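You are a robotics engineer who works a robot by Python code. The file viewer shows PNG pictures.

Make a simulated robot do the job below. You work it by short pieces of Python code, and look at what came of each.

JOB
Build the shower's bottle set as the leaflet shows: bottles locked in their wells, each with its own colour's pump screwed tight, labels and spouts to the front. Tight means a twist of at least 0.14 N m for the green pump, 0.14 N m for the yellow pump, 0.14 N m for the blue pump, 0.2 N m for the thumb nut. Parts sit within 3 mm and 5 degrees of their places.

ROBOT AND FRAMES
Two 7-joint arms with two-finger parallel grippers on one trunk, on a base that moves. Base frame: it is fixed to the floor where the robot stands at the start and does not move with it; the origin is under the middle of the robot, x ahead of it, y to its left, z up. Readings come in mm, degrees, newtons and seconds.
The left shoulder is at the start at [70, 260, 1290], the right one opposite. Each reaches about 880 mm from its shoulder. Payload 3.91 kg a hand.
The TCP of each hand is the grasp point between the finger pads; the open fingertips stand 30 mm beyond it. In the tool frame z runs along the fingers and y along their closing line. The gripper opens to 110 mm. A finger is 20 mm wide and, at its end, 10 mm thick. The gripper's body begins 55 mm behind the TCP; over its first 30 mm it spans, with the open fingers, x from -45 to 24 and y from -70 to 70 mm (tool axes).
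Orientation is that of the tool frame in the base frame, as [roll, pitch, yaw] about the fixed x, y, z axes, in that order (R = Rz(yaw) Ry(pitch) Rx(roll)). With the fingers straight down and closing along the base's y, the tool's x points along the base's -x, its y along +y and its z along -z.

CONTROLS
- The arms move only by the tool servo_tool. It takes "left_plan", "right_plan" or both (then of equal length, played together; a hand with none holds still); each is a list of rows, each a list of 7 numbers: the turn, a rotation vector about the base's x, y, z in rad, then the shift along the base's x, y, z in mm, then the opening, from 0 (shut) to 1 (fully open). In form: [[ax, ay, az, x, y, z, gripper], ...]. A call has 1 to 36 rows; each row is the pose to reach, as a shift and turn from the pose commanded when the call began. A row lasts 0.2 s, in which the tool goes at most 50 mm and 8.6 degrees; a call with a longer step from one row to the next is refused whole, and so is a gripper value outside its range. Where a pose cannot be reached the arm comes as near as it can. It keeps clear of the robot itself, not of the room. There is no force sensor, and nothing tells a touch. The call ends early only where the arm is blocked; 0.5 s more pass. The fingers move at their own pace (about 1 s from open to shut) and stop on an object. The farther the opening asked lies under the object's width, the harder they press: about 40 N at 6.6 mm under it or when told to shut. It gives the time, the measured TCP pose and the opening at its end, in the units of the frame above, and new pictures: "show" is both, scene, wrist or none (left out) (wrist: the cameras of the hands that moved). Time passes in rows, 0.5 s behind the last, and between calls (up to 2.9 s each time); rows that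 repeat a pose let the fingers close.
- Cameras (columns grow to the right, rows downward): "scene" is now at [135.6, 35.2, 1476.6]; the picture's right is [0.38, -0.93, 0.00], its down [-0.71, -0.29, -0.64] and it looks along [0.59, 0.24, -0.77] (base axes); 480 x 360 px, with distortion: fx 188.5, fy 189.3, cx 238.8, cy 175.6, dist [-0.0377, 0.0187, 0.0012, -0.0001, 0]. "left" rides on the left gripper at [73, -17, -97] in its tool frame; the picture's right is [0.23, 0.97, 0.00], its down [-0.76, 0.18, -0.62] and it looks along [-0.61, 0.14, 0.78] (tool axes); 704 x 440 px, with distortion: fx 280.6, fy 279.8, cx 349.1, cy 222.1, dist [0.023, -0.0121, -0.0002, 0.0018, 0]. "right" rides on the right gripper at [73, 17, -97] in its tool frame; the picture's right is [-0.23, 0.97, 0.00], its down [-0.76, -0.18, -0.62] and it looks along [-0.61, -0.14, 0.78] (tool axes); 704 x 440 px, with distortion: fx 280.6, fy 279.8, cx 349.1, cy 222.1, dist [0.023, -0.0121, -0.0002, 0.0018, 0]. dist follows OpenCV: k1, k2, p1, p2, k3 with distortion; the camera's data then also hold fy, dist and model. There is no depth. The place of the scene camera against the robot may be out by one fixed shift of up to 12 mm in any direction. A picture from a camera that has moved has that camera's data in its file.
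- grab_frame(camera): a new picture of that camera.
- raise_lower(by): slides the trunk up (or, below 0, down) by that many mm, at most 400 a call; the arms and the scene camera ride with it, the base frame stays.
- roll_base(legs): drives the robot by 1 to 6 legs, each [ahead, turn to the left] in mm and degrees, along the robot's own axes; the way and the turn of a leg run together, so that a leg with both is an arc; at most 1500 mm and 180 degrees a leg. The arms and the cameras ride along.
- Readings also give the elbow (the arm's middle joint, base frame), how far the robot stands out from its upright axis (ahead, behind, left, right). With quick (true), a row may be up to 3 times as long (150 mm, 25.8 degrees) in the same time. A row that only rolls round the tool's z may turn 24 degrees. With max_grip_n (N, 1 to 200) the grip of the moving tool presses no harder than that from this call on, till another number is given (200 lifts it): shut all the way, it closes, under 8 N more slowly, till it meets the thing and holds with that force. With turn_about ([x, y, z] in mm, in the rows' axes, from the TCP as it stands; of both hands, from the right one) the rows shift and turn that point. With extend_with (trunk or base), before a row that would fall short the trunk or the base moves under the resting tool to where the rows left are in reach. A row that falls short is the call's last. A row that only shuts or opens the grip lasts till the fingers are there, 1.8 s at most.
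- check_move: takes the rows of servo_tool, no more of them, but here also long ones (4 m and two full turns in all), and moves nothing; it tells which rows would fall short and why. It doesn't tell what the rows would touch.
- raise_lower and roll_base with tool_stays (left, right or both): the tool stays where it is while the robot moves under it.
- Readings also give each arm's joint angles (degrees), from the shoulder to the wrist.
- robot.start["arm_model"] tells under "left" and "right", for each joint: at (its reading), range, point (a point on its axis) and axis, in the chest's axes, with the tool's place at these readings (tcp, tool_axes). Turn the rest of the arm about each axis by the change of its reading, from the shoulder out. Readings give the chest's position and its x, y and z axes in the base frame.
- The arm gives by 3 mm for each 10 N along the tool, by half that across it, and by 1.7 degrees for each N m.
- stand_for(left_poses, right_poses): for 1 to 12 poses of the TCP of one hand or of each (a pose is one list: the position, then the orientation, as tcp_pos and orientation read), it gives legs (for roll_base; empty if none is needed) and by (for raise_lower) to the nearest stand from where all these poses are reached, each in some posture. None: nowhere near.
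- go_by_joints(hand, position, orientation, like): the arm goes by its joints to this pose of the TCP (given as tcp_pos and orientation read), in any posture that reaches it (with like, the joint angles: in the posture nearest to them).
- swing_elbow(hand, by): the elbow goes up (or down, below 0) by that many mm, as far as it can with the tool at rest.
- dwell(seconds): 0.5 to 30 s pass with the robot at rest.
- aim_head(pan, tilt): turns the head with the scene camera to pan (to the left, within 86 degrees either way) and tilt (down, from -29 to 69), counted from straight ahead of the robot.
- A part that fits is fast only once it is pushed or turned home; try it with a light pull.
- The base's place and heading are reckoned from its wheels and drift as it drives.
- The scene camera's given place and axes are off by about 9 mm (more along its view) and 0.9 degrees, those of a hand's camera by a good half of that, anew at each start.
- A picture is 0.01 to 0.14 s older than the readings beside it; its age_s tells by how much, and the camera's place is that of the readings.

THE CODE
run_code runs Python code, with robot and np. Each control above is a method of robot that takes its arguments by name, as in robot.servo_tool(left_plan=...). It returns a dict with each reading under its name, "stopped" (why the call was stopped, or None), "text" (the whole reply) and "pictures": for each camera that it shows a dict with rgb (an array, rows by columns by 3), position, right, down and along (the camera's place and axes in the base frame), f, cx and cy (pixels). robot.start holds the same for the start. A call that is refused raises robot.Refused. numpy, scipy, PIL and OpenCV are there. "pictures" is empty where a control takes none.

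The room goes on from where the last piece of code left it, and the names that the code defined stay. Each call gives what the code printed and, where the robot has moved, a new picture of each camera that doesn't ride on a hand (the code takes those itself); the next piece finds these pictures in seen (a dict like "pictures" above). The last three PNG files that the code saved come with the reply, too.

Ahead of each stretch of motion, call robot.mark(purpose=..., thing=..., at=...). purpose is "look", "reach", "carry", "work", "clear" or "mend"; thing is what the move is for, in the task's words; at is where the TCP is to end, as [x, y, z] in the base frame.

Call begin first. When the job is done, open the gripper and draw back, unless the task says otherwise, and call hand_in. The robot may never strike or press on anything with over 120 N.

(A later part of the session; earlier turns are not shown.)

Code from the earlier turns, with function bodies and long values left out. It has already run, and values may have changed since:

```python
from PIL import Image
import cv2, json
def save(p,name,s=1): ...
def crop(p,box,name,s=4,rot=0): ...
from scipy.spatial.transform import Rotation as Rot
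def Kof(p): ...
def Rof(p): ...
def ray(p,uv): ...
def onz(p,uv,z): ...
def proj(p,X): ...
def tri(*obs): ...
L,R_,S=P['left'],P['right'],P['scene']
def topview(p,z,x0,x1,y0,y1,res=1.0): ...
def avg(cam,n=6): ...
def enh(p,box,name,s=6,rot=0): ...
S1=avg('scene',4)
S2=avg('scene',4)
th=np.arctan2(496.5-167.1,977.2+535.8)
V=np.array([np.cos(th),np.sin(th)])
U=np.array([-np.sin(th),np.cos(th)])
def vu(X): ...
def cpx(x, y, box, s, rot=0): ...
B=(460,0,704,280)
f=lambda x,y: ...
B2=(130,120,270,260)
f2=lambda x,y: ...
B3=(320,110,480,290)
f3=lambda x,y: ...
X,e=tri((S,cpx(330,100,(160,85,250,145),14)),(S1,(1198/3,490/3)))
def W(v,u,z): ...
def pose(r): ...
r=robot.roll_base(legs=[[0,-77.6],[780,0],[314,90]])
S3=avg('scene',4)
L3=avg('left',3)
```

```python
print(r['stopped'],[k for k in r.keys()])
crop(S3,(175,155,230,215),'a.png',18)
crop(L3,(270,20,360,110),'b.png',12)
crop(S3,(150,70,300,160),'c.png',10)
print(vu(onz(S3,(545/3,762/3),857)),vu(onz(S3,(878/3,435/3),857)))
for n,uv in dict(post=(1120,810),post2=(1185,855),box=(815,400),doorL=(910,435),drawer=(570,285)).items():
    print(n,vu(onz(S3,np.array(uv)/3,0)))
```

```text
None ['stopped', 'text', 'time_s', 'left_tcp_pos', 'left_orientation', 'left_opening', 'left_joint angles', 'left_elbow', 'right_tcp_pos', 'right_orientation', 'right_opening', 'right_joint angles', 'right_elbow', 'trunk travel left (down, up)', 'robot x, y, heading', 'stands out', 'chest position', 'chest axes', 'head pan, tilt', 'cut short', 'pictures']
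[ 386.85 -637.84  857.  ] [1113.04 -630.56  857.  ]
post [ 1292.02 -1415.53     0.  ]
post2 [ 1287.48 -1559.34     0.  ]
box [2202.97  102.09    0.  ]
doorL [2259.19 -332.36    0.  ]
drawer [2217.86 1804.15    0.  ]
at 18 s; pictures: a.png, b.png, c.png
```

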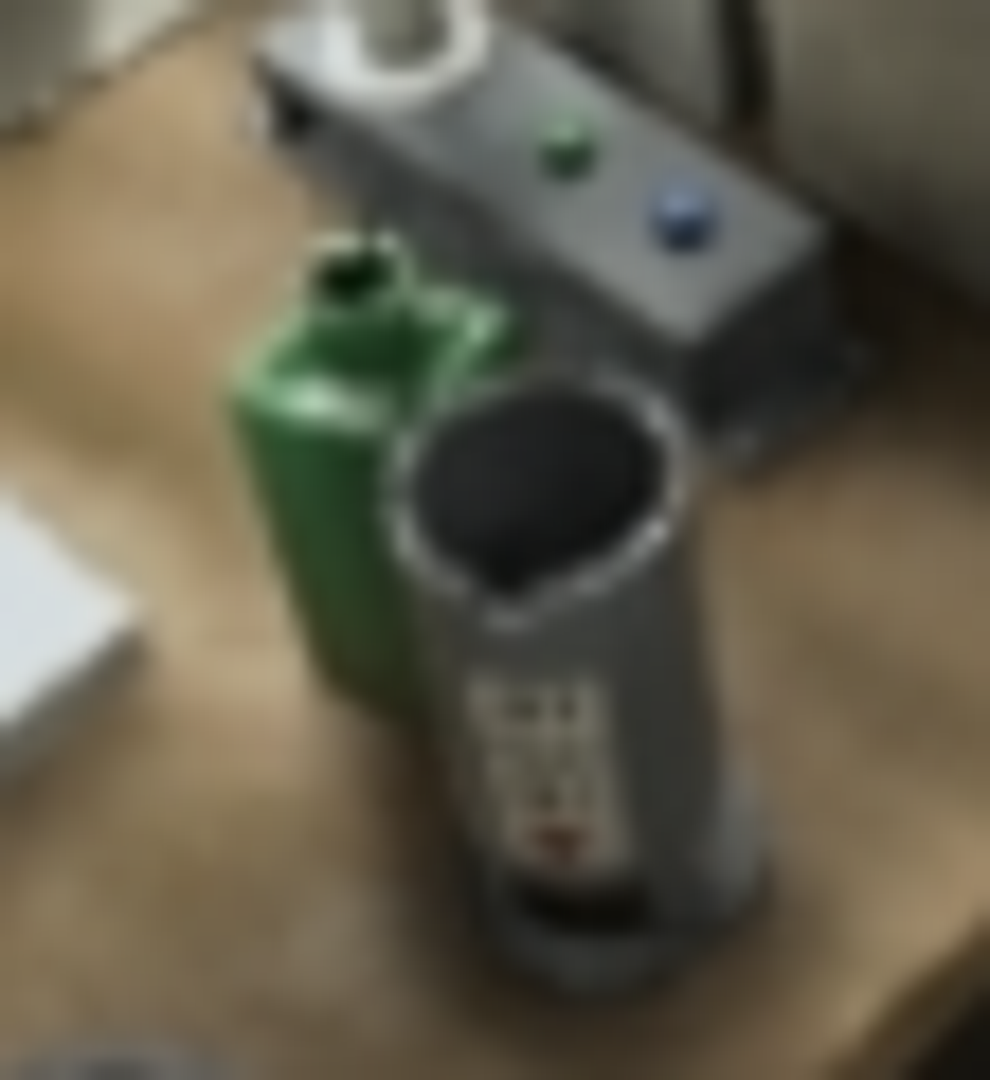

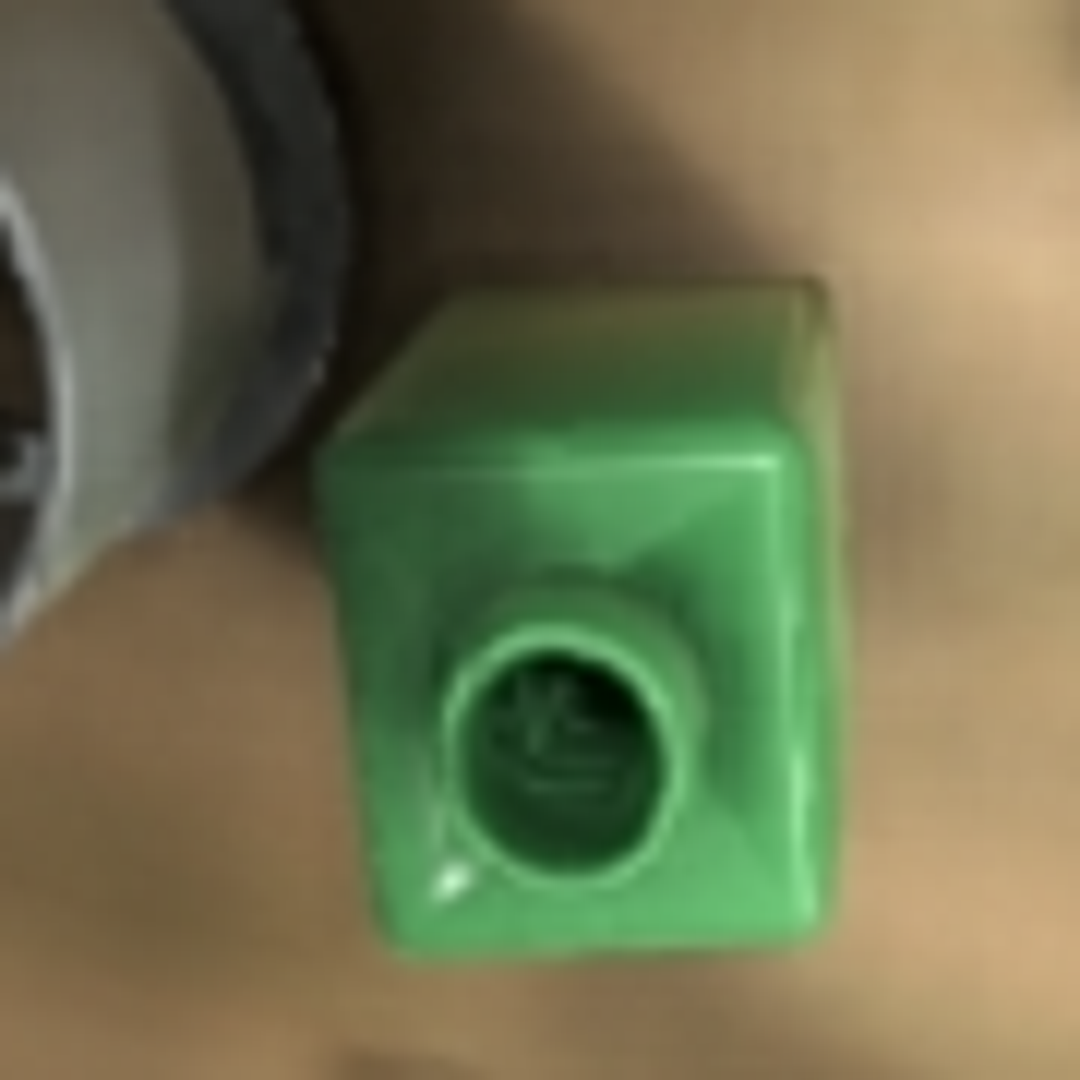

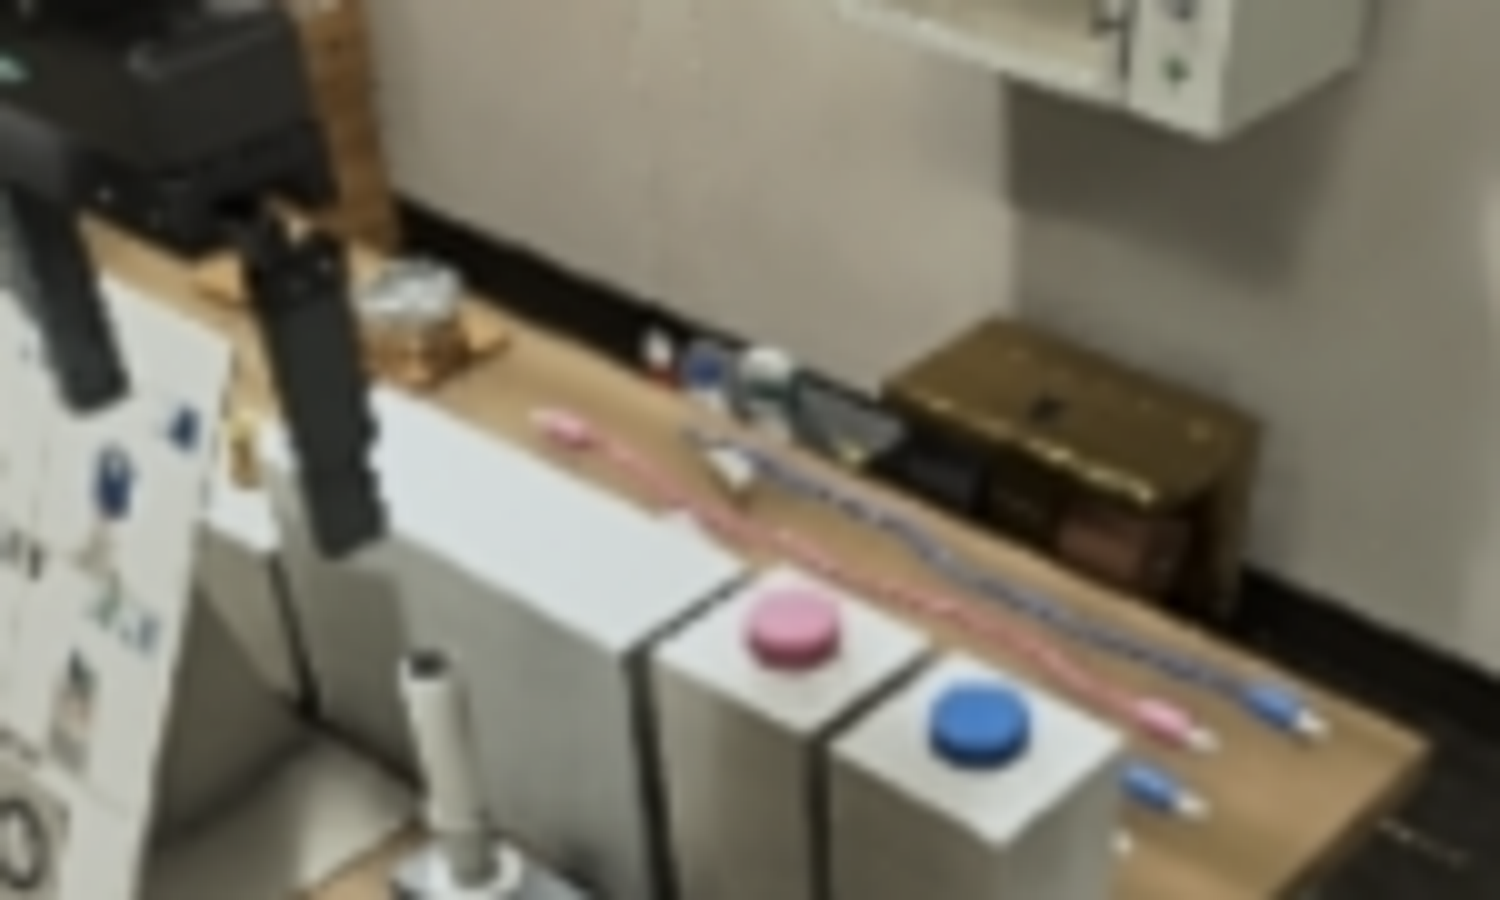

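```python
from scipy.spatial.transform import Slerp
from scipy.optimize import least_squares
AM=robot.start['arm_model']
def fk(hand,q):
    m=AM[hand];T=np.eye(4);pts=[]
    for i in range(7):
        a=np.array(m['axis'][i]);a=a/np.linalg.norm(a);p=np.array(m['point'][i])
        pts.append(T[:3,:3]@p+T[:3,3])
        Rm=Rot.from_rotvec(a*np.radians(q[i]-m['at'][i])).as_matrix()
        E=np.eye(4);E[:3,:3]=Rm;E[:3,3]=p-Rm@p;T=T@E
    return T[:3,:3]@np.array(m['tcp'])+T[:3,3],T[:3,:3]@np.array(m['tool_axes']).T,pts
ST=r
def tcp(hand,s=None):
    s=s or ST
    return np.array(s[hand+'_tcp_pos'],float),Rot.from_euler('xyz',s[hand+'_orientation'],degrees=True).as_matrix()
def Rd(az):
    # fingers down, tool x (camera side) toward azimuth az, base frame
    a=np.radians(az);x=np.array([np.cos(a),np.sin(a),0]);z=np.array([0,0,-1.]);return np.array([x,np.cross(z,x),z]).T
def azof(R): return np.degrees(np.arctan2(R[1,0],R[0,0]))
THD=np.degrees(th)
GR={'left':1.0,'right':1.0}
def brief(s=None):
    s=s or ST
    for h in ['left','right']:
        p,R=tcp(h,s);print(h,'vu',vu(p),'az',round((azof(R)-THD)%360,2),'zaxis',(R[:,2]*57.3).round(2)[:2],'open',s[h+'_opening'],'q',s[h+'_joint angles'])
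    print('t',s['time_s'],'stopped',s['stopped'],'base',pose(s),'chest z',s['chest position'][2],{k:s[k] for k in s if 'short' in k or 'block' in k})
def path(p0,R0,g0,wps,vmax=40,wmax=8.0,ease=True,smooth=2):
    # wps: (pos, R, grip[, vmax]); dense path, corners rounded, sampled in rows
    ps=[p0];Rs=[R0];gs=[g0];ts=[0.]
    for w in wps:
        p,R,g=np.array(w[0],float),w[1],w[2];v=w[3] if len(w)>3 else vmax
        ang=np.degrees(Rot.from_matrix(R@Rs[-1].T).magnitude())
        ts.append(ts[-1]+max(np.linalg.norm(p-ps[-1])/v,ang/wmax,0.3));ps.append(p);Rs.append(R);gs.append(g)
    ts=np.array(ts);ps=np.array(ps);sl=Slerp(ts,Rot.from_matrix(Rs))
    n=int(np.ceil(ts[-1]-1e-6));w=smooth*0.5 if ease else 0
    n2=n+int(np.ceil(w));out=[]
    for k in range(1,n2+1):
        tt=np.clip((k-np.linspace(0,n2-n,9))*ts[-1]/n,0,ts[-1])
        p=np.array([np.interp(tt,ts,ps[:,i]).mean() for i in range(3)])
        out.append((p,sl(tt).mean().as_matrix(),float(np.clip(np.interp(tt,ts,gs).mean(),0,1))))
    return out
def rows_of(poses,p0,R0):
    return [[*Rot.from_matrix(R@R0.T).as_rotvec(),*(p-p0),g] for p,R,g in poses]
CMD={}
def resync(hand=None):
    for h in ([hand] if hand else ['left','right']): CMD[h]=tcp(h)
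def play(hand,poses,**kw):
    global ST
    for i in range(0,len(poses),36):
        ch=poses[i:i+36];p0,R0=CMD[hand]
        ST=robot.servo_tool(**{hand+'_plan':[[float(x) for x in rw] for rw in rows_of(ch,p0,R0)]},**kw)
        CMD[hand]=(ch[-1][0],ch[-1][1]);GR[hand]=ch[-1][2]
        err=np.linalg.norm(tcp(hand)[0]-ch[-1][0])
        if ST['stopped'] or err>8:
            print('!!',ST['stopped'],err);print(ST['text']);resync(hand);return False
    return True
def go(hand,wps,vmax=40,wmax=8.0,hold=0,smooth=2,**kw):
    ps=path(*CMD[hand],GR[hand],wps,vmax,wmax,smooth=smooth)
    return play(hand,ps+[ps[-1]]*hold,**kw)
def chk(hand,wps):
    ps=path(*CMD[hand],GR[hand],wps,vmax=120,wmax=25)
    c=robot.check_move(**{hand+'_plan':[[float(x) for x in rw] for rw in rows_of(ps,*CMD[hand])]})
    print(c['text']);return c
resync();brief()
for n,(x,y,z) in dict(a=(318,440,965),b=(815,425,965),c=(835,935,965),d=(385,962,965),neck=(567,757,990),ba=(460,295,857),bb=(825,280,857)).items():
    print(n,vu(onz(L3,cpx(x,y,(270,20,360,110),12),z)))
X,e=tri((L3,cpx(567,757,(270,20,360,110),12)),(S3,cpx(355,272,(175,155,230,215),18)));print(vu(X),e)
X,e=tri((L3,(494/2,94/2)),(S3,cpx(540,490,(175,155,230,215),18)));print('tube',vu(X),e)
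X,e=tri((L3,(791/2,399/2)),(S3,(578/3,410/3)));print('white',vu(X),e)
chk('left',[(W(595,-490,1120),Rd(THD+110),.7),(W(595,-490,1100),Rd(THD+20),.7),(W(595,-490,960),Rd(THD+20),.7)])
```

```text
left vu [ 590.77 -459.49 1221.9 ] az 180.72 zaxis [0.1  0.02] open 110.1 q [-7.0, 133.6, 0.9, 114.0, -62.2, 35.5, 126.2]
right vu [ 537.14 -964.85 1263.9 ] az 180.62 zaxis [-0.08 -0.12] open 109.9 q [131.7, 0.7, -83.0, 117.2, -73.7, 39.5, -144.9]
t 17.9 stopped None base (array([ 221.26, -983.89]), np.float64(0.6176190529245247)) chest z 1290.3 {'cut short': 'leg 3'}
a [ 580.68 -521.54  965.  ]
b [ 568.69 -477.71  965.  ]
c [ 610.88 -466.42  965.  ]
d [ 624.1  -509.51  965.  ]
neck [ 595.41 -493.69  990.  ]
ba [ 581.36 -521.01  857.  ]
bb [ 569.81 -480.09  857.  ]
[ 594.7  -493.48  989.96] [0.7, 0.7]
tube [ 578.93 -565.98  992.8 ] [0.7, 0.7]
white [ 698.55 -370.04 1018.34] [2.2, 2.2]
every row is in reach
at 18 s; pictures: scene
```

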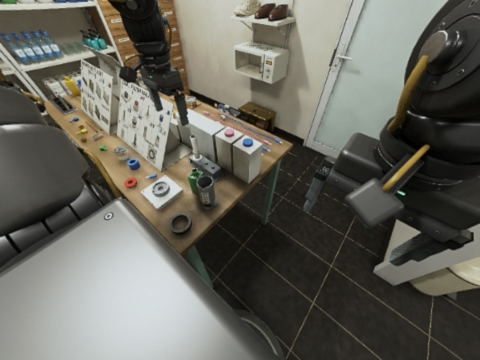

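```python
robot.mark(purpose='reach',thing='green bottle',at=list(W(596,-494,958)))
go('left',[(W(635,-484,1105),Rd(THD+55),.68)])
brief();L4=avg('left',2);save(L4,'a.png',2)
```

```text
left vu [ 633.47 -484.34 1105.1 ] az 55.22 zaxis [ 0.09 -0.04] open 75.0 q [-28.0, 134.2, 2.4, 114.8, -44.7, 21.8, 10.9]
right vu [ 536.82 -966.32 1265.  ] az 180.62 zaxis [-0.08 -0.12] open 109.9 q [131.7, 0.7, -83.0, 117.2, -73.7, 39.6, -144.9]
t 21.9 stopped None base (array([ 221.26, -983.89]), np.float64(0.6176190529245247)) chest z 1289.7 {}
at 22 s; pictures: scene, a.png
```

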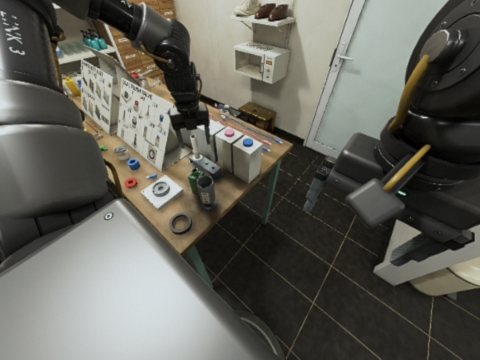

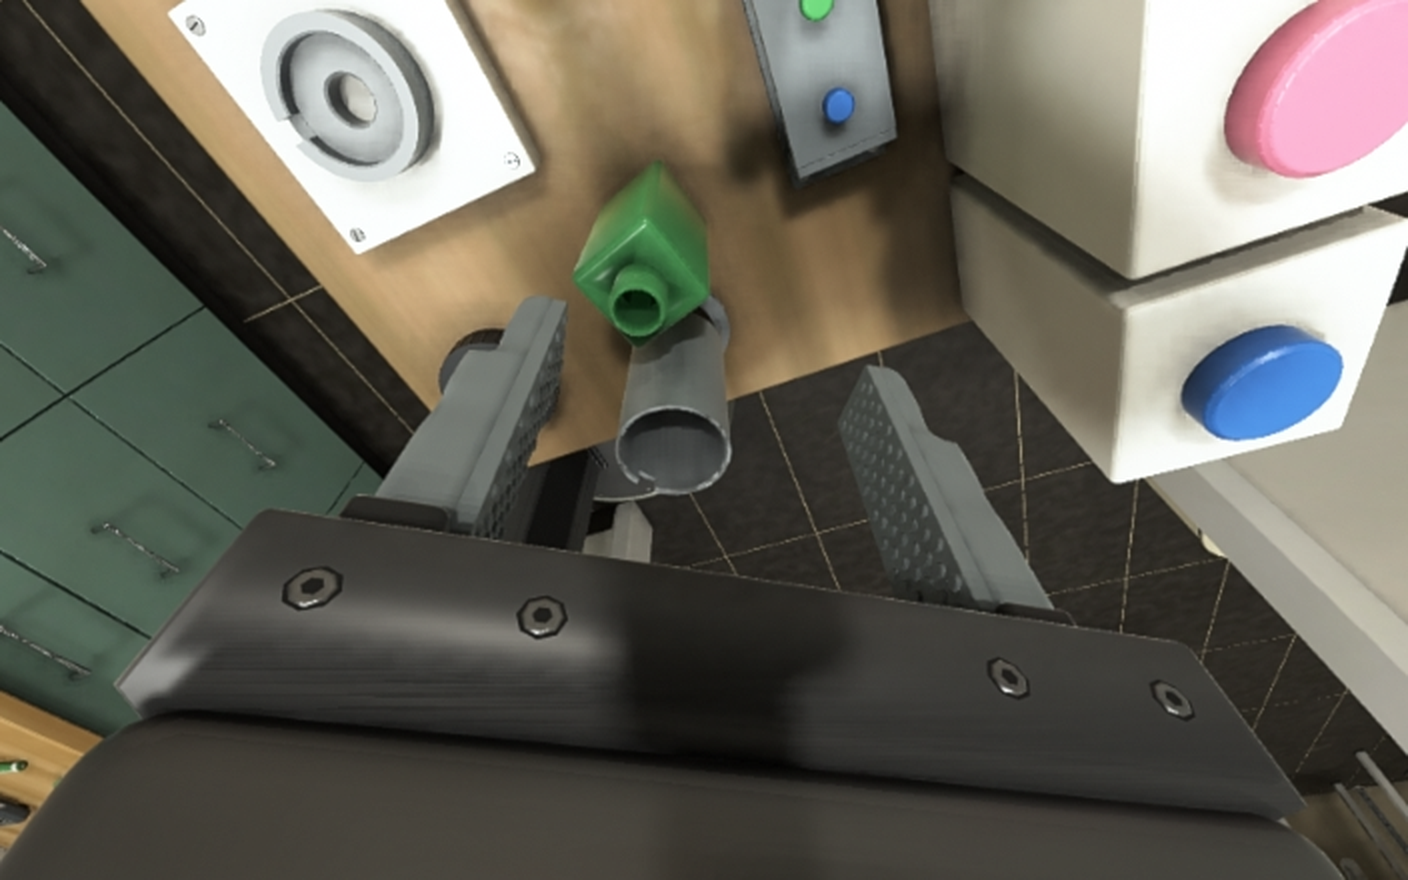

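```python
B=(275,70,375,190);crop(L4,B,'a.png',10)
crop(seen['scene'],(60,60,200,150),'b.png',10)
```

```text
at 22 s; pictures: a.png, b.png
```

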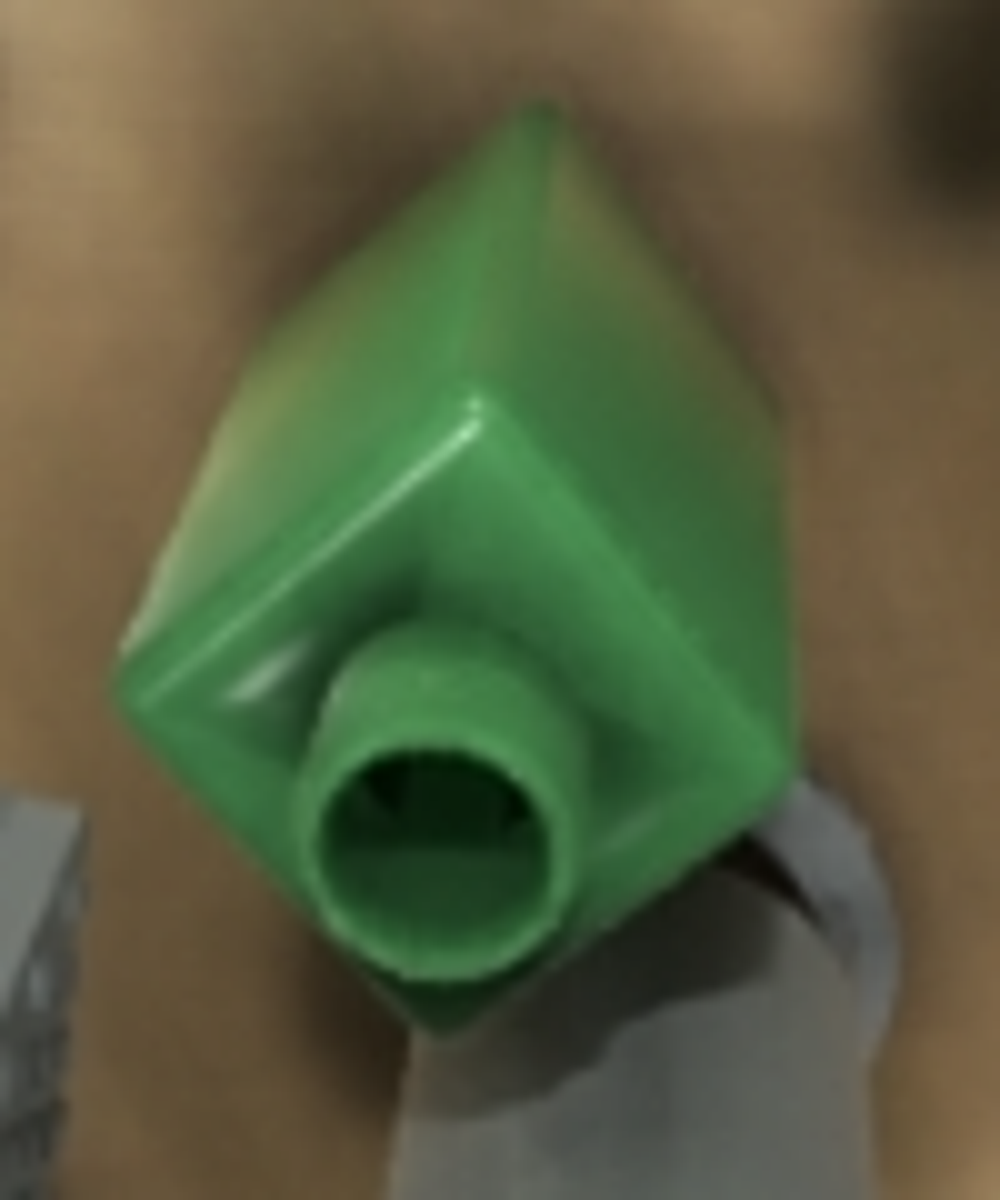

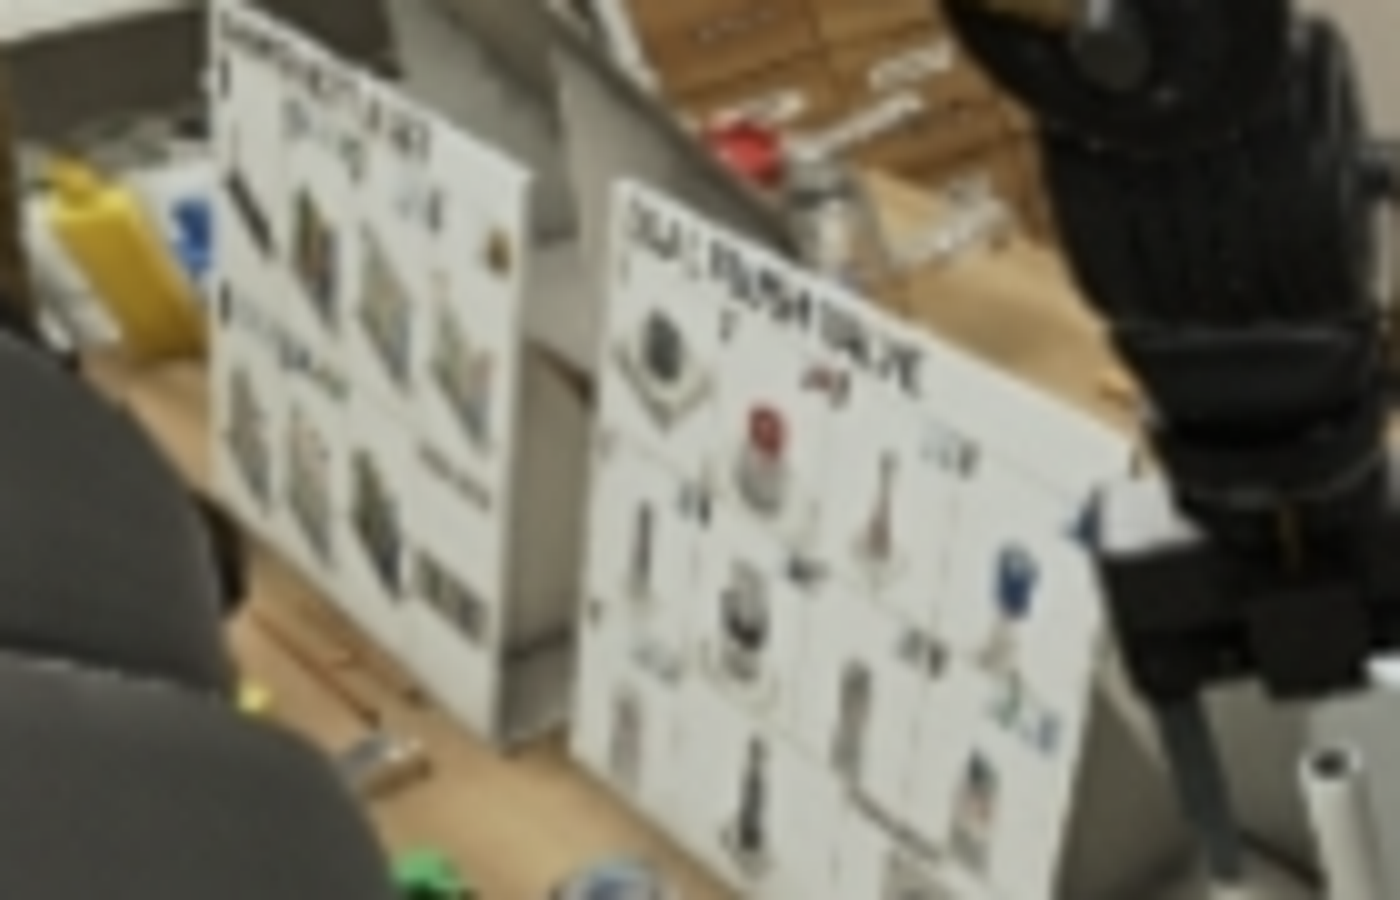

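```python
# nominal mount from the start readings
def mount(p,s,hand):
    t,R=tcp(hand,s);return R.T@(p['position']-t),R.T@Rof(p)
MT={'left':mount(L,robot.start,'left'),'right':mount(R_,robot.start,'right')}
print(MT['left'],mount(L4,ST,'left'),mount(L3,r,'left'))
def toolcam(hand,d=np.zeros(6)):
    t,R=MT[hand];R=Rot.from_rotvec(np.radians(d[3:])).as_matrix()@R
    return dict(L,position=t+d[:3],right=R[:,0],down=R[:,1],along=R[:,2])
def draw(p,pts,box,name,s=8,cam=None,lines=None):
    im=np.array(Image.fromarray(p['rgb']).crop(box).resize((int((box[2]-box[0])*s),int((box[3]-box[1])*s)),Image.BICUBIC))
    cv=lambda q:(int(round((q[0]-box[0]+.5)*s)),int(round((q[1]-box[1]+.5)*s)))
    if len(pts):
        for q in proj(cam or p,pts): cv2.circle(im,cv(q),3,(255,0,0),-1)
    for ln in lines or []:
        q=proj(cam or p,ln)
        for a,b in zip(q[:-1],q[1:]): cv2.line(im,cv(a),cv(b),(255,0,255),1,cv2.LINE_AA)
    Image.fromarray(im).save(name)
def fing(o): return [[[10,s*o/2,-30],[10,s*o/2,30],[-10,s*o/2,30],[-10,s*o/2,-30]] for s in(1,-1)]+[[[10,s*o/2,30],[10,s*(o/2+10),30],[10,s*(o/2+10),0]] for s in(1,-1)]
draw(L4,[],(220,130,500,290),'a.png',5,toolcam('left'),fing(75.0))
draw(L3,[],(200,120,510,290),'b.png',5,toolcam('left'),fing(110.1))
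B=(275,70,375,190)
for n,a,b in [('neck',cpx(567,757,(270,20,360,110),12),cpx(437,857,B,10)),('tube',(494/2,94/2),(673/2,449/2)),('bluepin',(650/2,294/2),(838/2,106/2)),('screw1',(749/2,62/2),(358/2,234/2)),('screw2',(897/2,103/2),(512/2,160/2)),('cap',(450/2,470/2),(1268/2,392/2))]:
    X,e=tri((L3,a),(L4,b));print(n,vu(X),e)
```

```text
(array([ 74.13, -15.1 , -97.33]), array([[ 0.23, -0.76, -0.6 ],
       [ 0.97,  0.18,  0.14],
       [-0.  , -0.62,  0.78]])) (array([ 75.4 , -16.66, -97.63]), array([[ 0.23, -0.76, -0.6 ],
       [ 0.97,  0.18,  0.14],
       [ 0.  , -0.62,  0.78]])) (array([ 73.31, -15.98, -98.73]), array([[ 0.23, -0.76, -0.61],
       [ 0.97,  0.18,  0.14],
       [ 0.  , -0.62,  0.78]]))
neck [ 599.15 -496.59  981.34] [2.9, 2.9]
tube [ 583.68 -571.69  981.23] [2.8, 2.8]
bluepin [ 706.97 -471.98  899.51] [2.4, 2.4]
screw1 [ 533.85 -438.67 1006.26] [10.0, 10.0]
screw2 [ 561.69 -402.56 1000.62] [38.8, 38.8]
cap [ 797.58 -578.26 1042.47] [3.0, 3.0]
at 22 s; pictures: a.png, b.png
```

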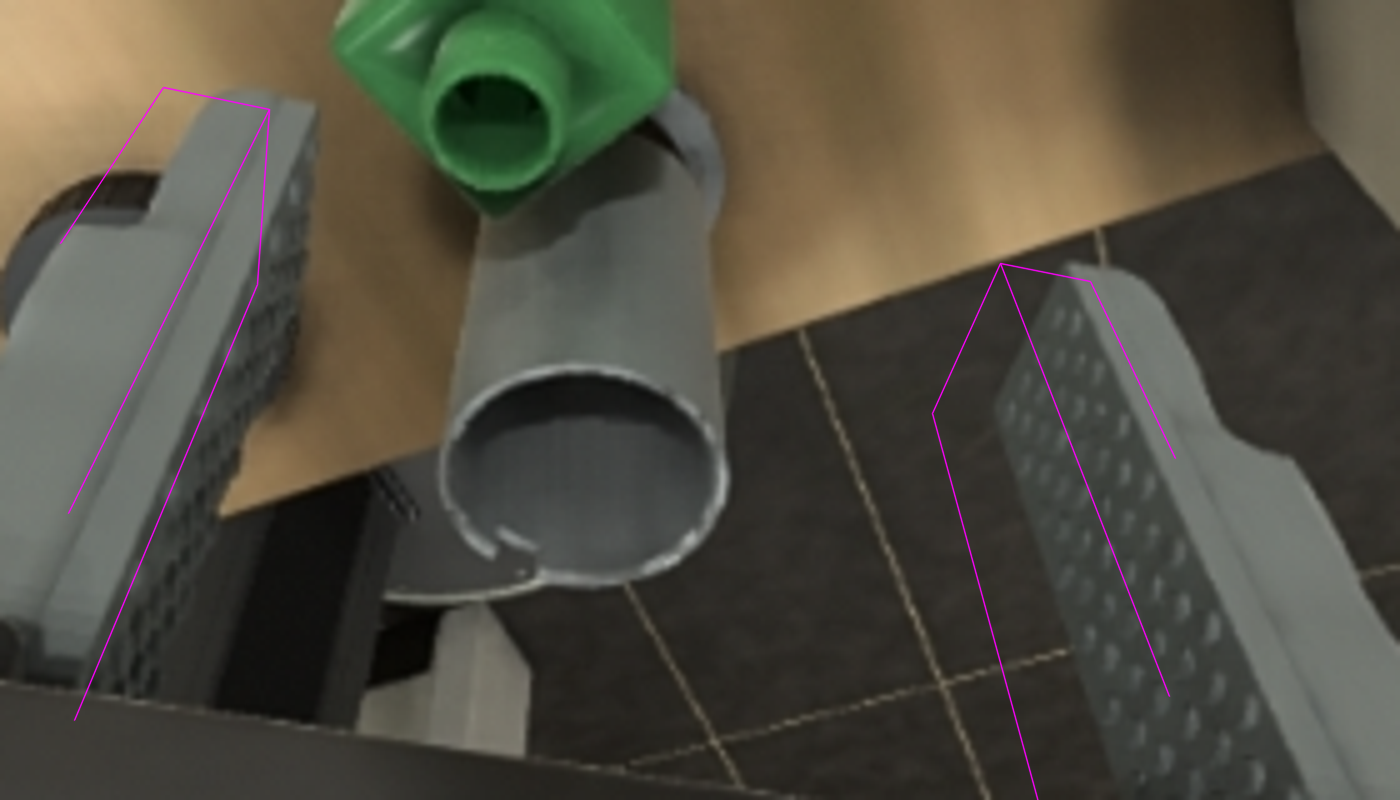

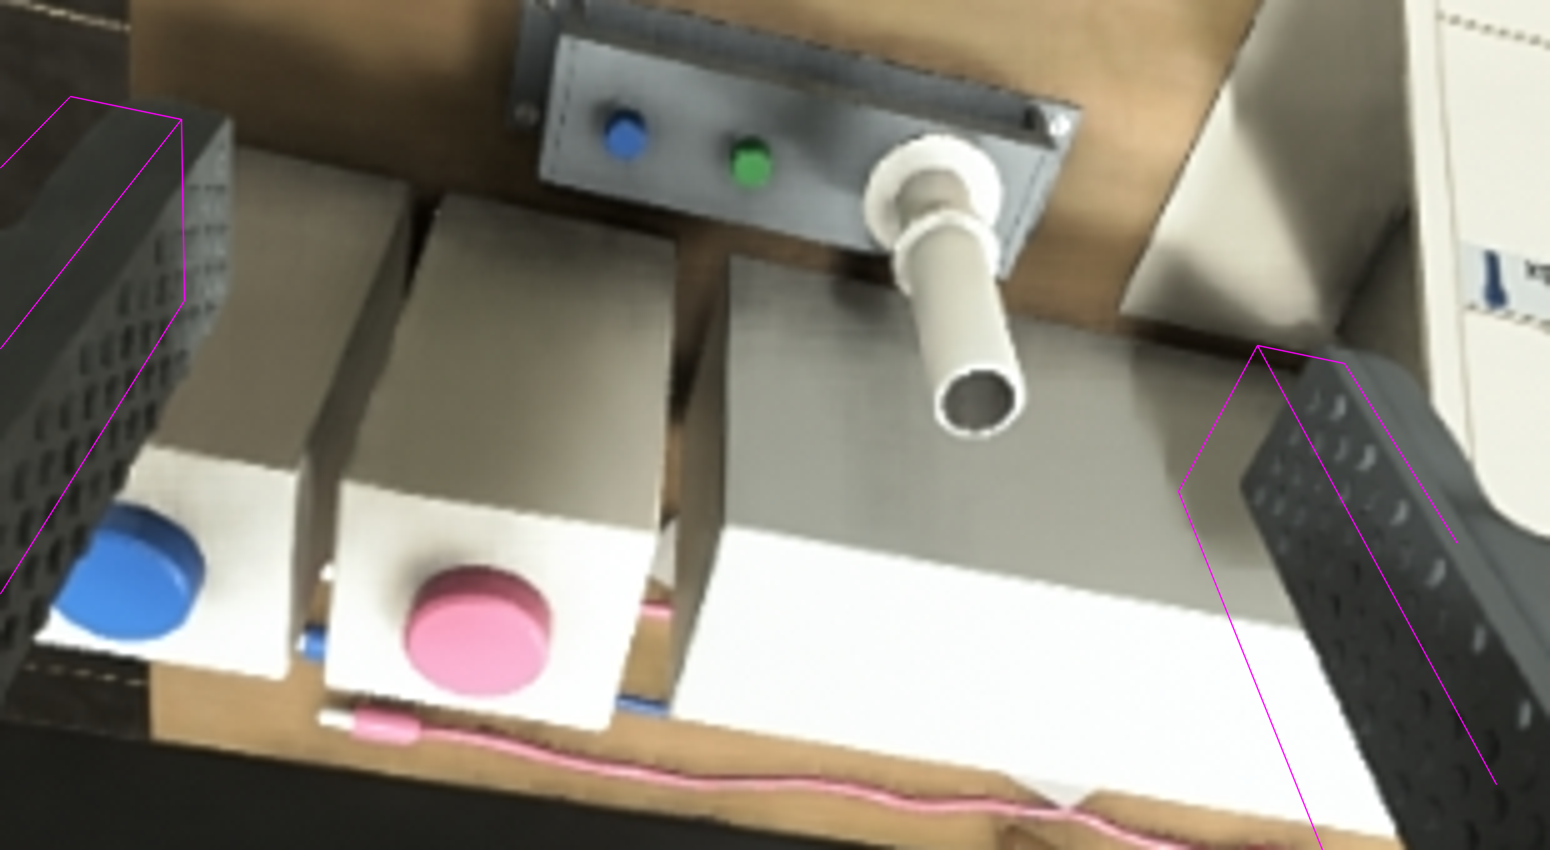

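```python
NOM={'left':np.array([73.,-17,-97]),'right':np.array([73.,17,-97])}
MT={h:(NOM[h],MT[h][1]) for h in MT}
CAL={'left':np.zeros(6),'right':np.zeros(6)}
def toolpose(p,hand):
    R=Rof(p)@MT[hand][1].T;return np.array(p['position'])-R@MT[hand][0],R
def fix(p,hand='left',d=None):
    d=CAL[hand] if d is None else d
    t,R=toolpose(p,hand);c=toolcam(hand,d)
    return dict(p,position=t+R@c['position'],right=R@c['right'],down=R@c['down'],along=R@c['along'])
FOBS={'left':[],'right':[]};TR={'left':[],'right':[]}
Ba=(220,130,500,290);Bb=(200,120,510,290)
FOBS['left']+=[(1,-37.5,cpx(318,105,Ba,5)),(-1,-37.5,cpx(303,285,Ba,5)),(1,37.5,cpx(1068,265,Ba,5)),(-1,37.5,cpx(997,408,Ba,5)),
 (1,-55,cpx(232,120,Bb,5)),(-1,-55,cpx(228,298,Bb,5)),(1,55,cpx(1313,347,Bb,5)),(-1,55,cpx(1240,487,Bb,5))]
h2=lambda x,y:(x/2-.5,y/2-.5)
TR['left']+=[[(L3,cpx(567,757,(270,20,360,110),12)),(L4,cpx(437,857,B,10))],[(L3,h2(494,94)),(L4,h2(673,449))],[(L3,h2(650,295)),(L4,h2(838,106))],[(L3,h2(749,62)),(L4,h2(512,160))],[(L3,h2(701,306)),(L4,h2(817,4))],[(L3,h2(735,73)),(L4,h2(535,169))],[(L3,h2(516,510)),(L4,h2(1341,428))]]
def calib(hand,verbose=True):
    tr=TR[hand];X0=[tri(*[(fix(p,hand),uv) for p,uv in t])[0] for t in tr]
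    def res(x):
        d=x[:6];out=[d[:3]/4,d[3:]/0.5,[(x[6]-10)/1,(x[7]-30)/0.7]];c=toolcam(hand,d)
        for sx,y,uv in FOBS[hand]: out.append((proj(c,[sx*x[6],y,x[7]])[0]-uv)/0.7)
        cache={}
        for i,t in enumerate(tr):
            for p,uv in t:
                if id(p) not in cache: cache[id(p)]=fix(p,hand,d)
                out.append((proj(cache[id(p)],x[8+3*i:11+3*i])[0]-uv)/0.7)
        return np.concatenate(out)
    s=least_squares(res,np.concatenate([CAL[hand],[10,30],np.ravel(X0)]),loss='soft_l1')
    CAL[hand]=s.x[:6]
    if verbose:
        print('cal',s.x[:8],'sd',np.sqrt(np.diag(np.linalg.inv(s.jac.T@s.jac)))[:8]);print('res',s.fun.round(1))
        for X in s.x[8:].reshape(-1,3): print(vu(X))
calib('left')
F3,F4=fix(L3),fix(L4)
for n,(x,y,z) in dict(a=(318,440,960),b=(815,425,960),c=(835,935,960),d=(385,962,960)).items():
    print(n,vu(onz(F3,cpx(x,y,(270,20,360,110),12),z)))
for n,(x,y,z) in dict(b=(113,685,960),c=(483,400,960),d=(800,770,960),a=(440,1037,960)).items():
    print(n,vu(onz(F4,cpx(x,y,B,10),z)))
```

```text
cal [-0.17 -4.22  3.82 -0.43 -0.86  0.04  9.62 29.92] sd [1.07 0.52 1.07 0.13 0.48 0.19 0.18 0.7 ]
res [-0.  -1.1  1.  -0.9 -1.7  0.1 -0.4 -0.1  0.6  1.4  0.5 -1.3 -0.9 -0.5 -1.2  0.7 -1.3 -0.2  0.1 -0.3  3.1 -0.4  0.2  0.3 -0.3  0.1 -0.2 -0.1  0.3
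 -0.2  0.3  0.2  1.7 -0.5  0.5  0.3  0.3 -0.   0.2  0.1 -0.1  0.  -0.  -0.  -0.6  0.1 -0.3 -0.2 -0.2  2.6 -0.2 -0.1]
[ 599.75 -495.52  991.09]
[ 584.11 -568.2   989.56]
[ 700.21 -470.94  921.99]
[ 548.91 -440.01  891.34]
[ 699.44 -433.88  924.92]
[ 556.79 -447.55  890.41]
[ 753.17 -523.06 1109.05]
a [ 586.55 -523.34  960.  ]
b [ 574.56 -479.27  960.  ]
c [ 617.18 -467.92  960.  ]
d [ 630.43 -511.34  960.  ]
b [ 571.59 -482.99  960.  ]
c [ 612.2  -472.96  960.  ]
d [ 624.95 -512.89  960.  ]
a [ 583.08 -525.4   960.  ]
at 22 s; pictures: none, as the robot has not moved
```

```python
def onplane(p,uv,n,c):
    o,d=ray(p,uv);n=np.array(n,float);return o+d*(c-o@n)/(d@n)
c=toolcam('left',CAL['left'])
for uv in [(525,300),(503,350),(470,350),(440,395),(378,497),(345,510),(900,380),(930,435),(957,441),(1052,608)]:
    print(uv,onplane(c,h2(*uv),[1,0,0],10))
for uv in [(617,447),(731,450),(675,406),(675,494)]:
    print(vu(onz(F4,h2(*uv),990)))
```

```text
(525, 300) [ 10.   -46.65  26.74]
(503, 350) [ 10.   -45.78   4.46]
(470, 350) [ 10.   -51.38   2.24]
(440, 395) [ 10.   -51.69 -13.21]
(378, 497) [ 10.   -51.46 -37.9 ]
(345, 510) [ 10.   -54.28 -40.96]
(900, 380) [10.   45.16 25.14]
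(930, 435) [10.   45.54  3.14]
(957, 441) [10.   51.83  2.78]
(1052, 608) [ 10.    51.49 -39.93]
[ 559.6  -556.39  990.  ]
[ 609.97 -578.73  990.  ]
[ 595.13 -544.55  990.  ]
[ 573.02 -595.96  990.  ]
at 22 s; pictures: none, as the robot has not moved
```

```python
LOG=[]
def snap(hand='left',n=2):
    p=avg(hand,n);t,R=toolpose(p,hand);m,Rm=tcp(hand)
    LOG.append((hand,CMD[hand],(m,Rm),(t,R)))
    print('cmd',vu(CMD[hand][0]),'meas',vu(m),'fromcam',vu(t),'rot meas',np.degrees(Rot.from_matrix(Rm@CMD[hand][1].T).as_rotvec()),'rot cam',np.degrees(Rot.from_matrix(R@CMD[hand][1].T).as_rotvec()))
    return p
G=W(602.4,-496,0)
go('left',[(G+[0,0,1030],Rd(THD+15),.53)])
L5=snap();brief()
def sq(c,az,a,z):
    return [[*(c[:2]+Rd(az)[:2,:2]@np.array(k)*a/2),z] for k in [(1,1),(1,-1),(-1,-1),(-1,1),(1,1)]]
def circ(c,r,z=None): return [[c[0]+r*np.cos(t),c[1]+r*np.sin(t),c[2] if z is None else z] for t in np.linspace(0,2*np.pi,37)]
gb=W(599.5,-497,0)
draw(L5,[],(230,60,490,290),'a.png',5,fix(L5),[sq(gb,THD+15,44,963),sq(gb,THD+15,44,857),circ(gb,11.5,990),circ(W(584.5,-568.5,990),28)])
```

```text
cmd [ 602.4 -496.  1030. ] meas [ 602.39 -496.41 1031.  ] fromcam [ 600.91 -495.41 1031.06] rot meas [ 0.13  0.18 -0.18] rot cam [ 0.04  0.2  -0.16]
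left vu [ 602.39 -496.41 1031.  ] az 14.82 zaxis [-0.18  0.13] open 58.3 q [-35.8, 131.4, -0.3, 121.0, -37.9, 9.0, -26.7]
right vu [ 537.02 -966.36 1264.8 ] az 180.62 zaxis [-0.08 -0.12] open 109.9 q [131.7, 0.7, -83.0, 117.2, -73.7, 39.6, -144.9]
t 24.0 stopped None base (array([ 221.26, -983.89]), np.float64(0.6176190529245247)) chest z 1289.7 {}
at 24 s; pictures: scene, a.png
```

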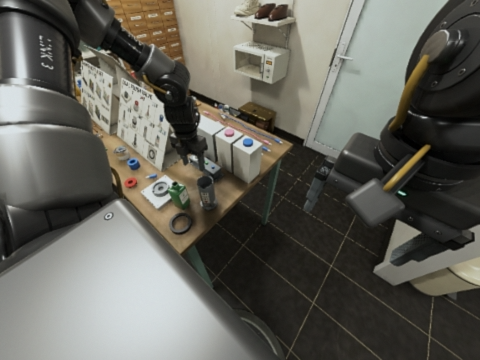

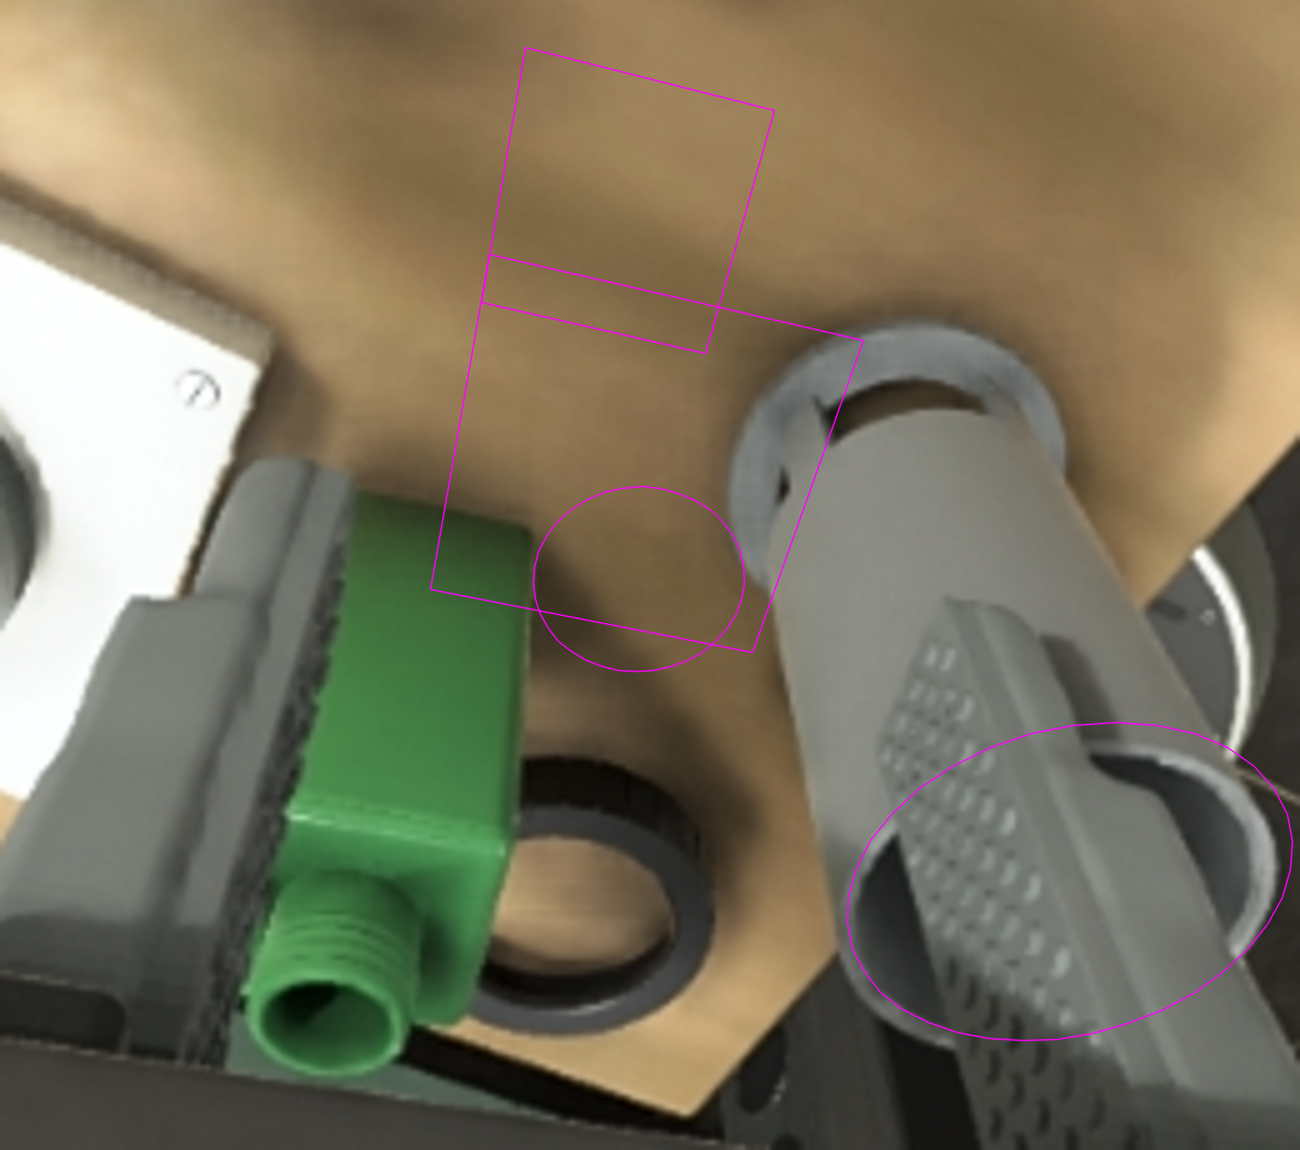

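```python
S5=avg('scene',4);L5b=avg('left',2)
crop(S5,(140,150,240,240),'a.png',12);save(L5b,'b.png',2)
F5=fix(L5);B5=(230,60,490,290)
for n,(x,y,z) in dict(neck=(327,1015,990),s1=(512,850,963),s2=(467,1022,963),s0=(290,815,963),b1=(531,527,857),b0=(357,492,857),screw=(197,390,891)).items():
    print(n,vu(onz(F5,cpx(x,y,B5,5),z)))
```

```text
neck [ 518.4  -491.97  990.  ]
s1 [ 536.53 -510.69  963.  ]
s2 [ 498.05 -520.75  963.  ]
s0 [ 527.35 -478.47  963.  ]
b1 [ 534.69 -510.71  857.  ]
b0 [ 525.05 -475.29  857.  ]
screw [ 547.99 -441.51  891.  ]
at 24 s; pictures: a.png, b.png
```

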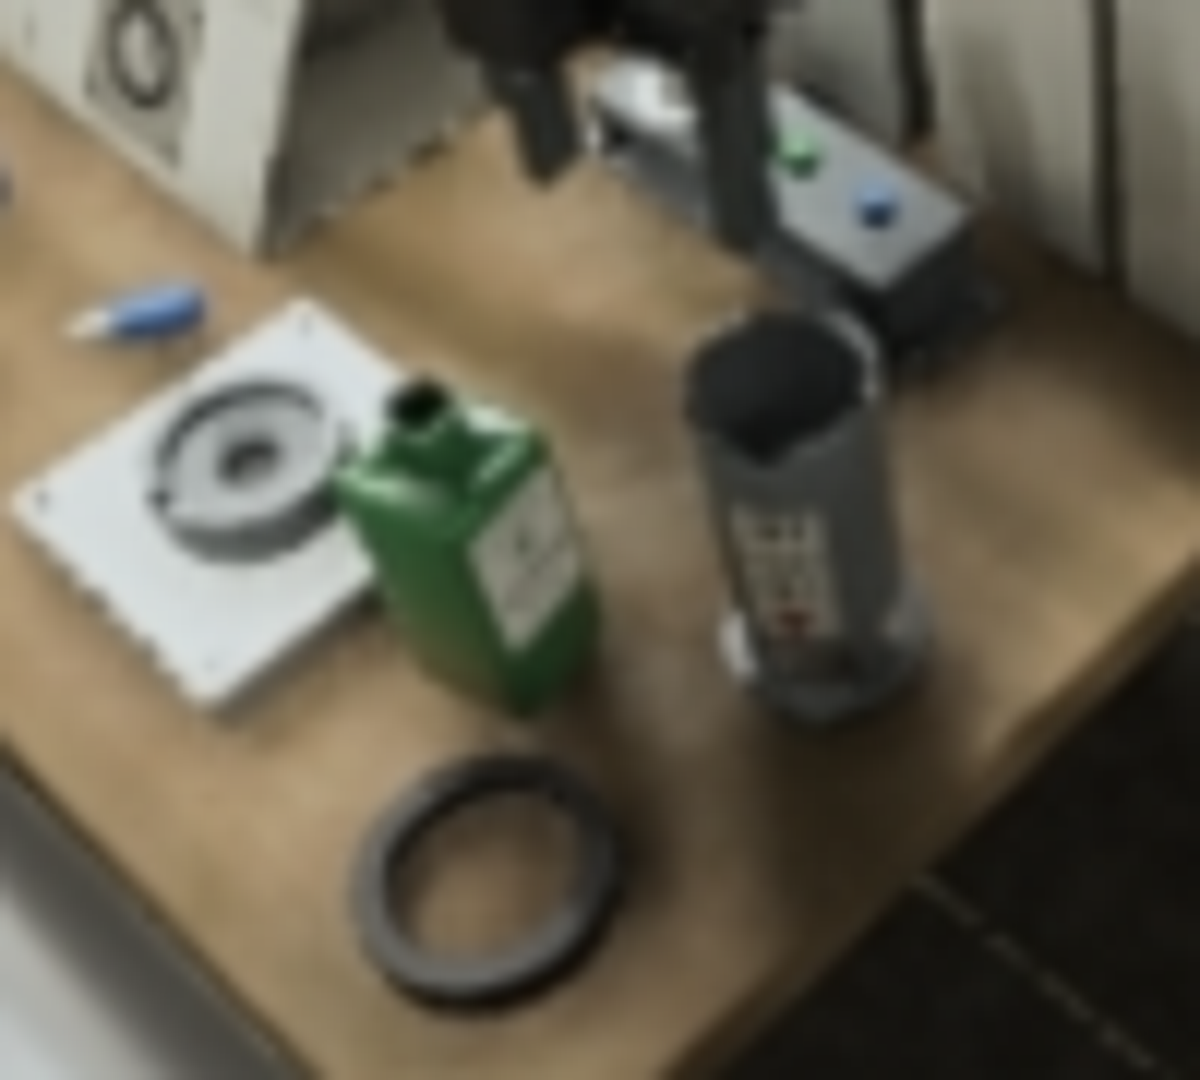

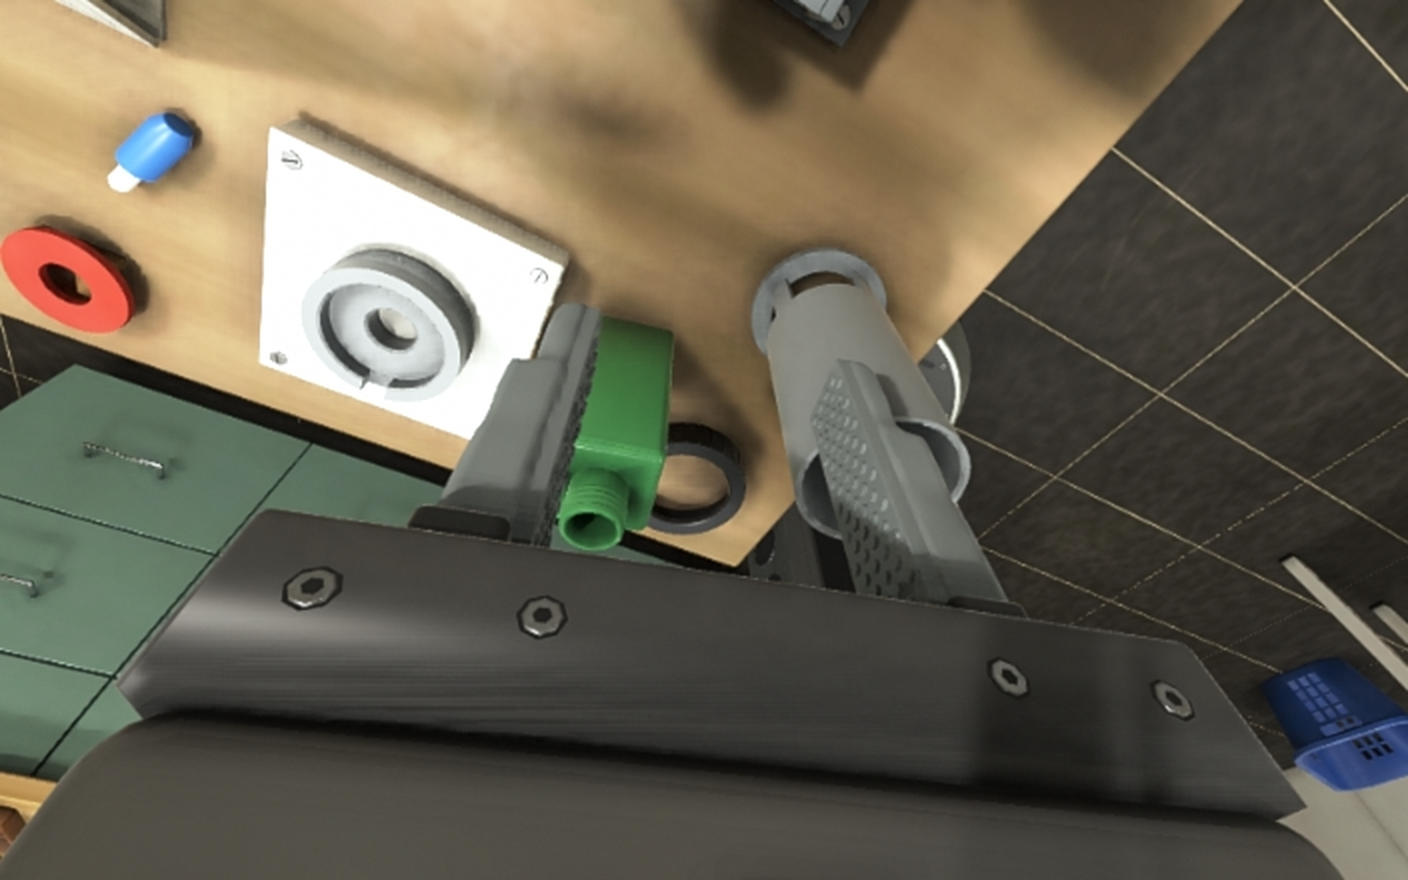

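```python
G=W(510,-495,0)
robot.mark(purpose='reach',thing='green bottle',at=list(G+[0,0,955]))
go('left',[(G+[0,0,1025],Rd(THD+15),.62)])
L6=snap();brief()
draw(L6,[],(230,60,490,290),'a.png',5,fix(L6),[sq(G,THD+15,44,960),sq(G,THD+15,44,857),circ(G,11.5,982)])
```

```text
cmd [ 510. -495. 1025.] meas [ 510.44 -495.22 1025.8 ] fromcam [ 508.64 -494.5  1025.97] rot meas [ 0.   -0.22 -0.08] rot cam [ 0.04  0.   -0.14]
left vu [ 510.44 -495.22 1025.8 ] az 14.92 zaxis [0.22 0.  ] open 70.4 q [-21.7, 124.2, -14.9, 135.2, -40.3, -1.6, -29.1]
right vu [ 537.12 -966.38 1264.8 ] az 180.62 zaxis [-0.08 -0.12] open 109.9 q [131.7, 0.7, -83.0, 117.3, -73.7, 39.5, -144.8]
t 25.4 stopped None base (array([ 221.26, -983.89]), np.float64(0.6176190529245247)) chest z 1290.2 {}
at 25 s; pictures: scene, a.png
```

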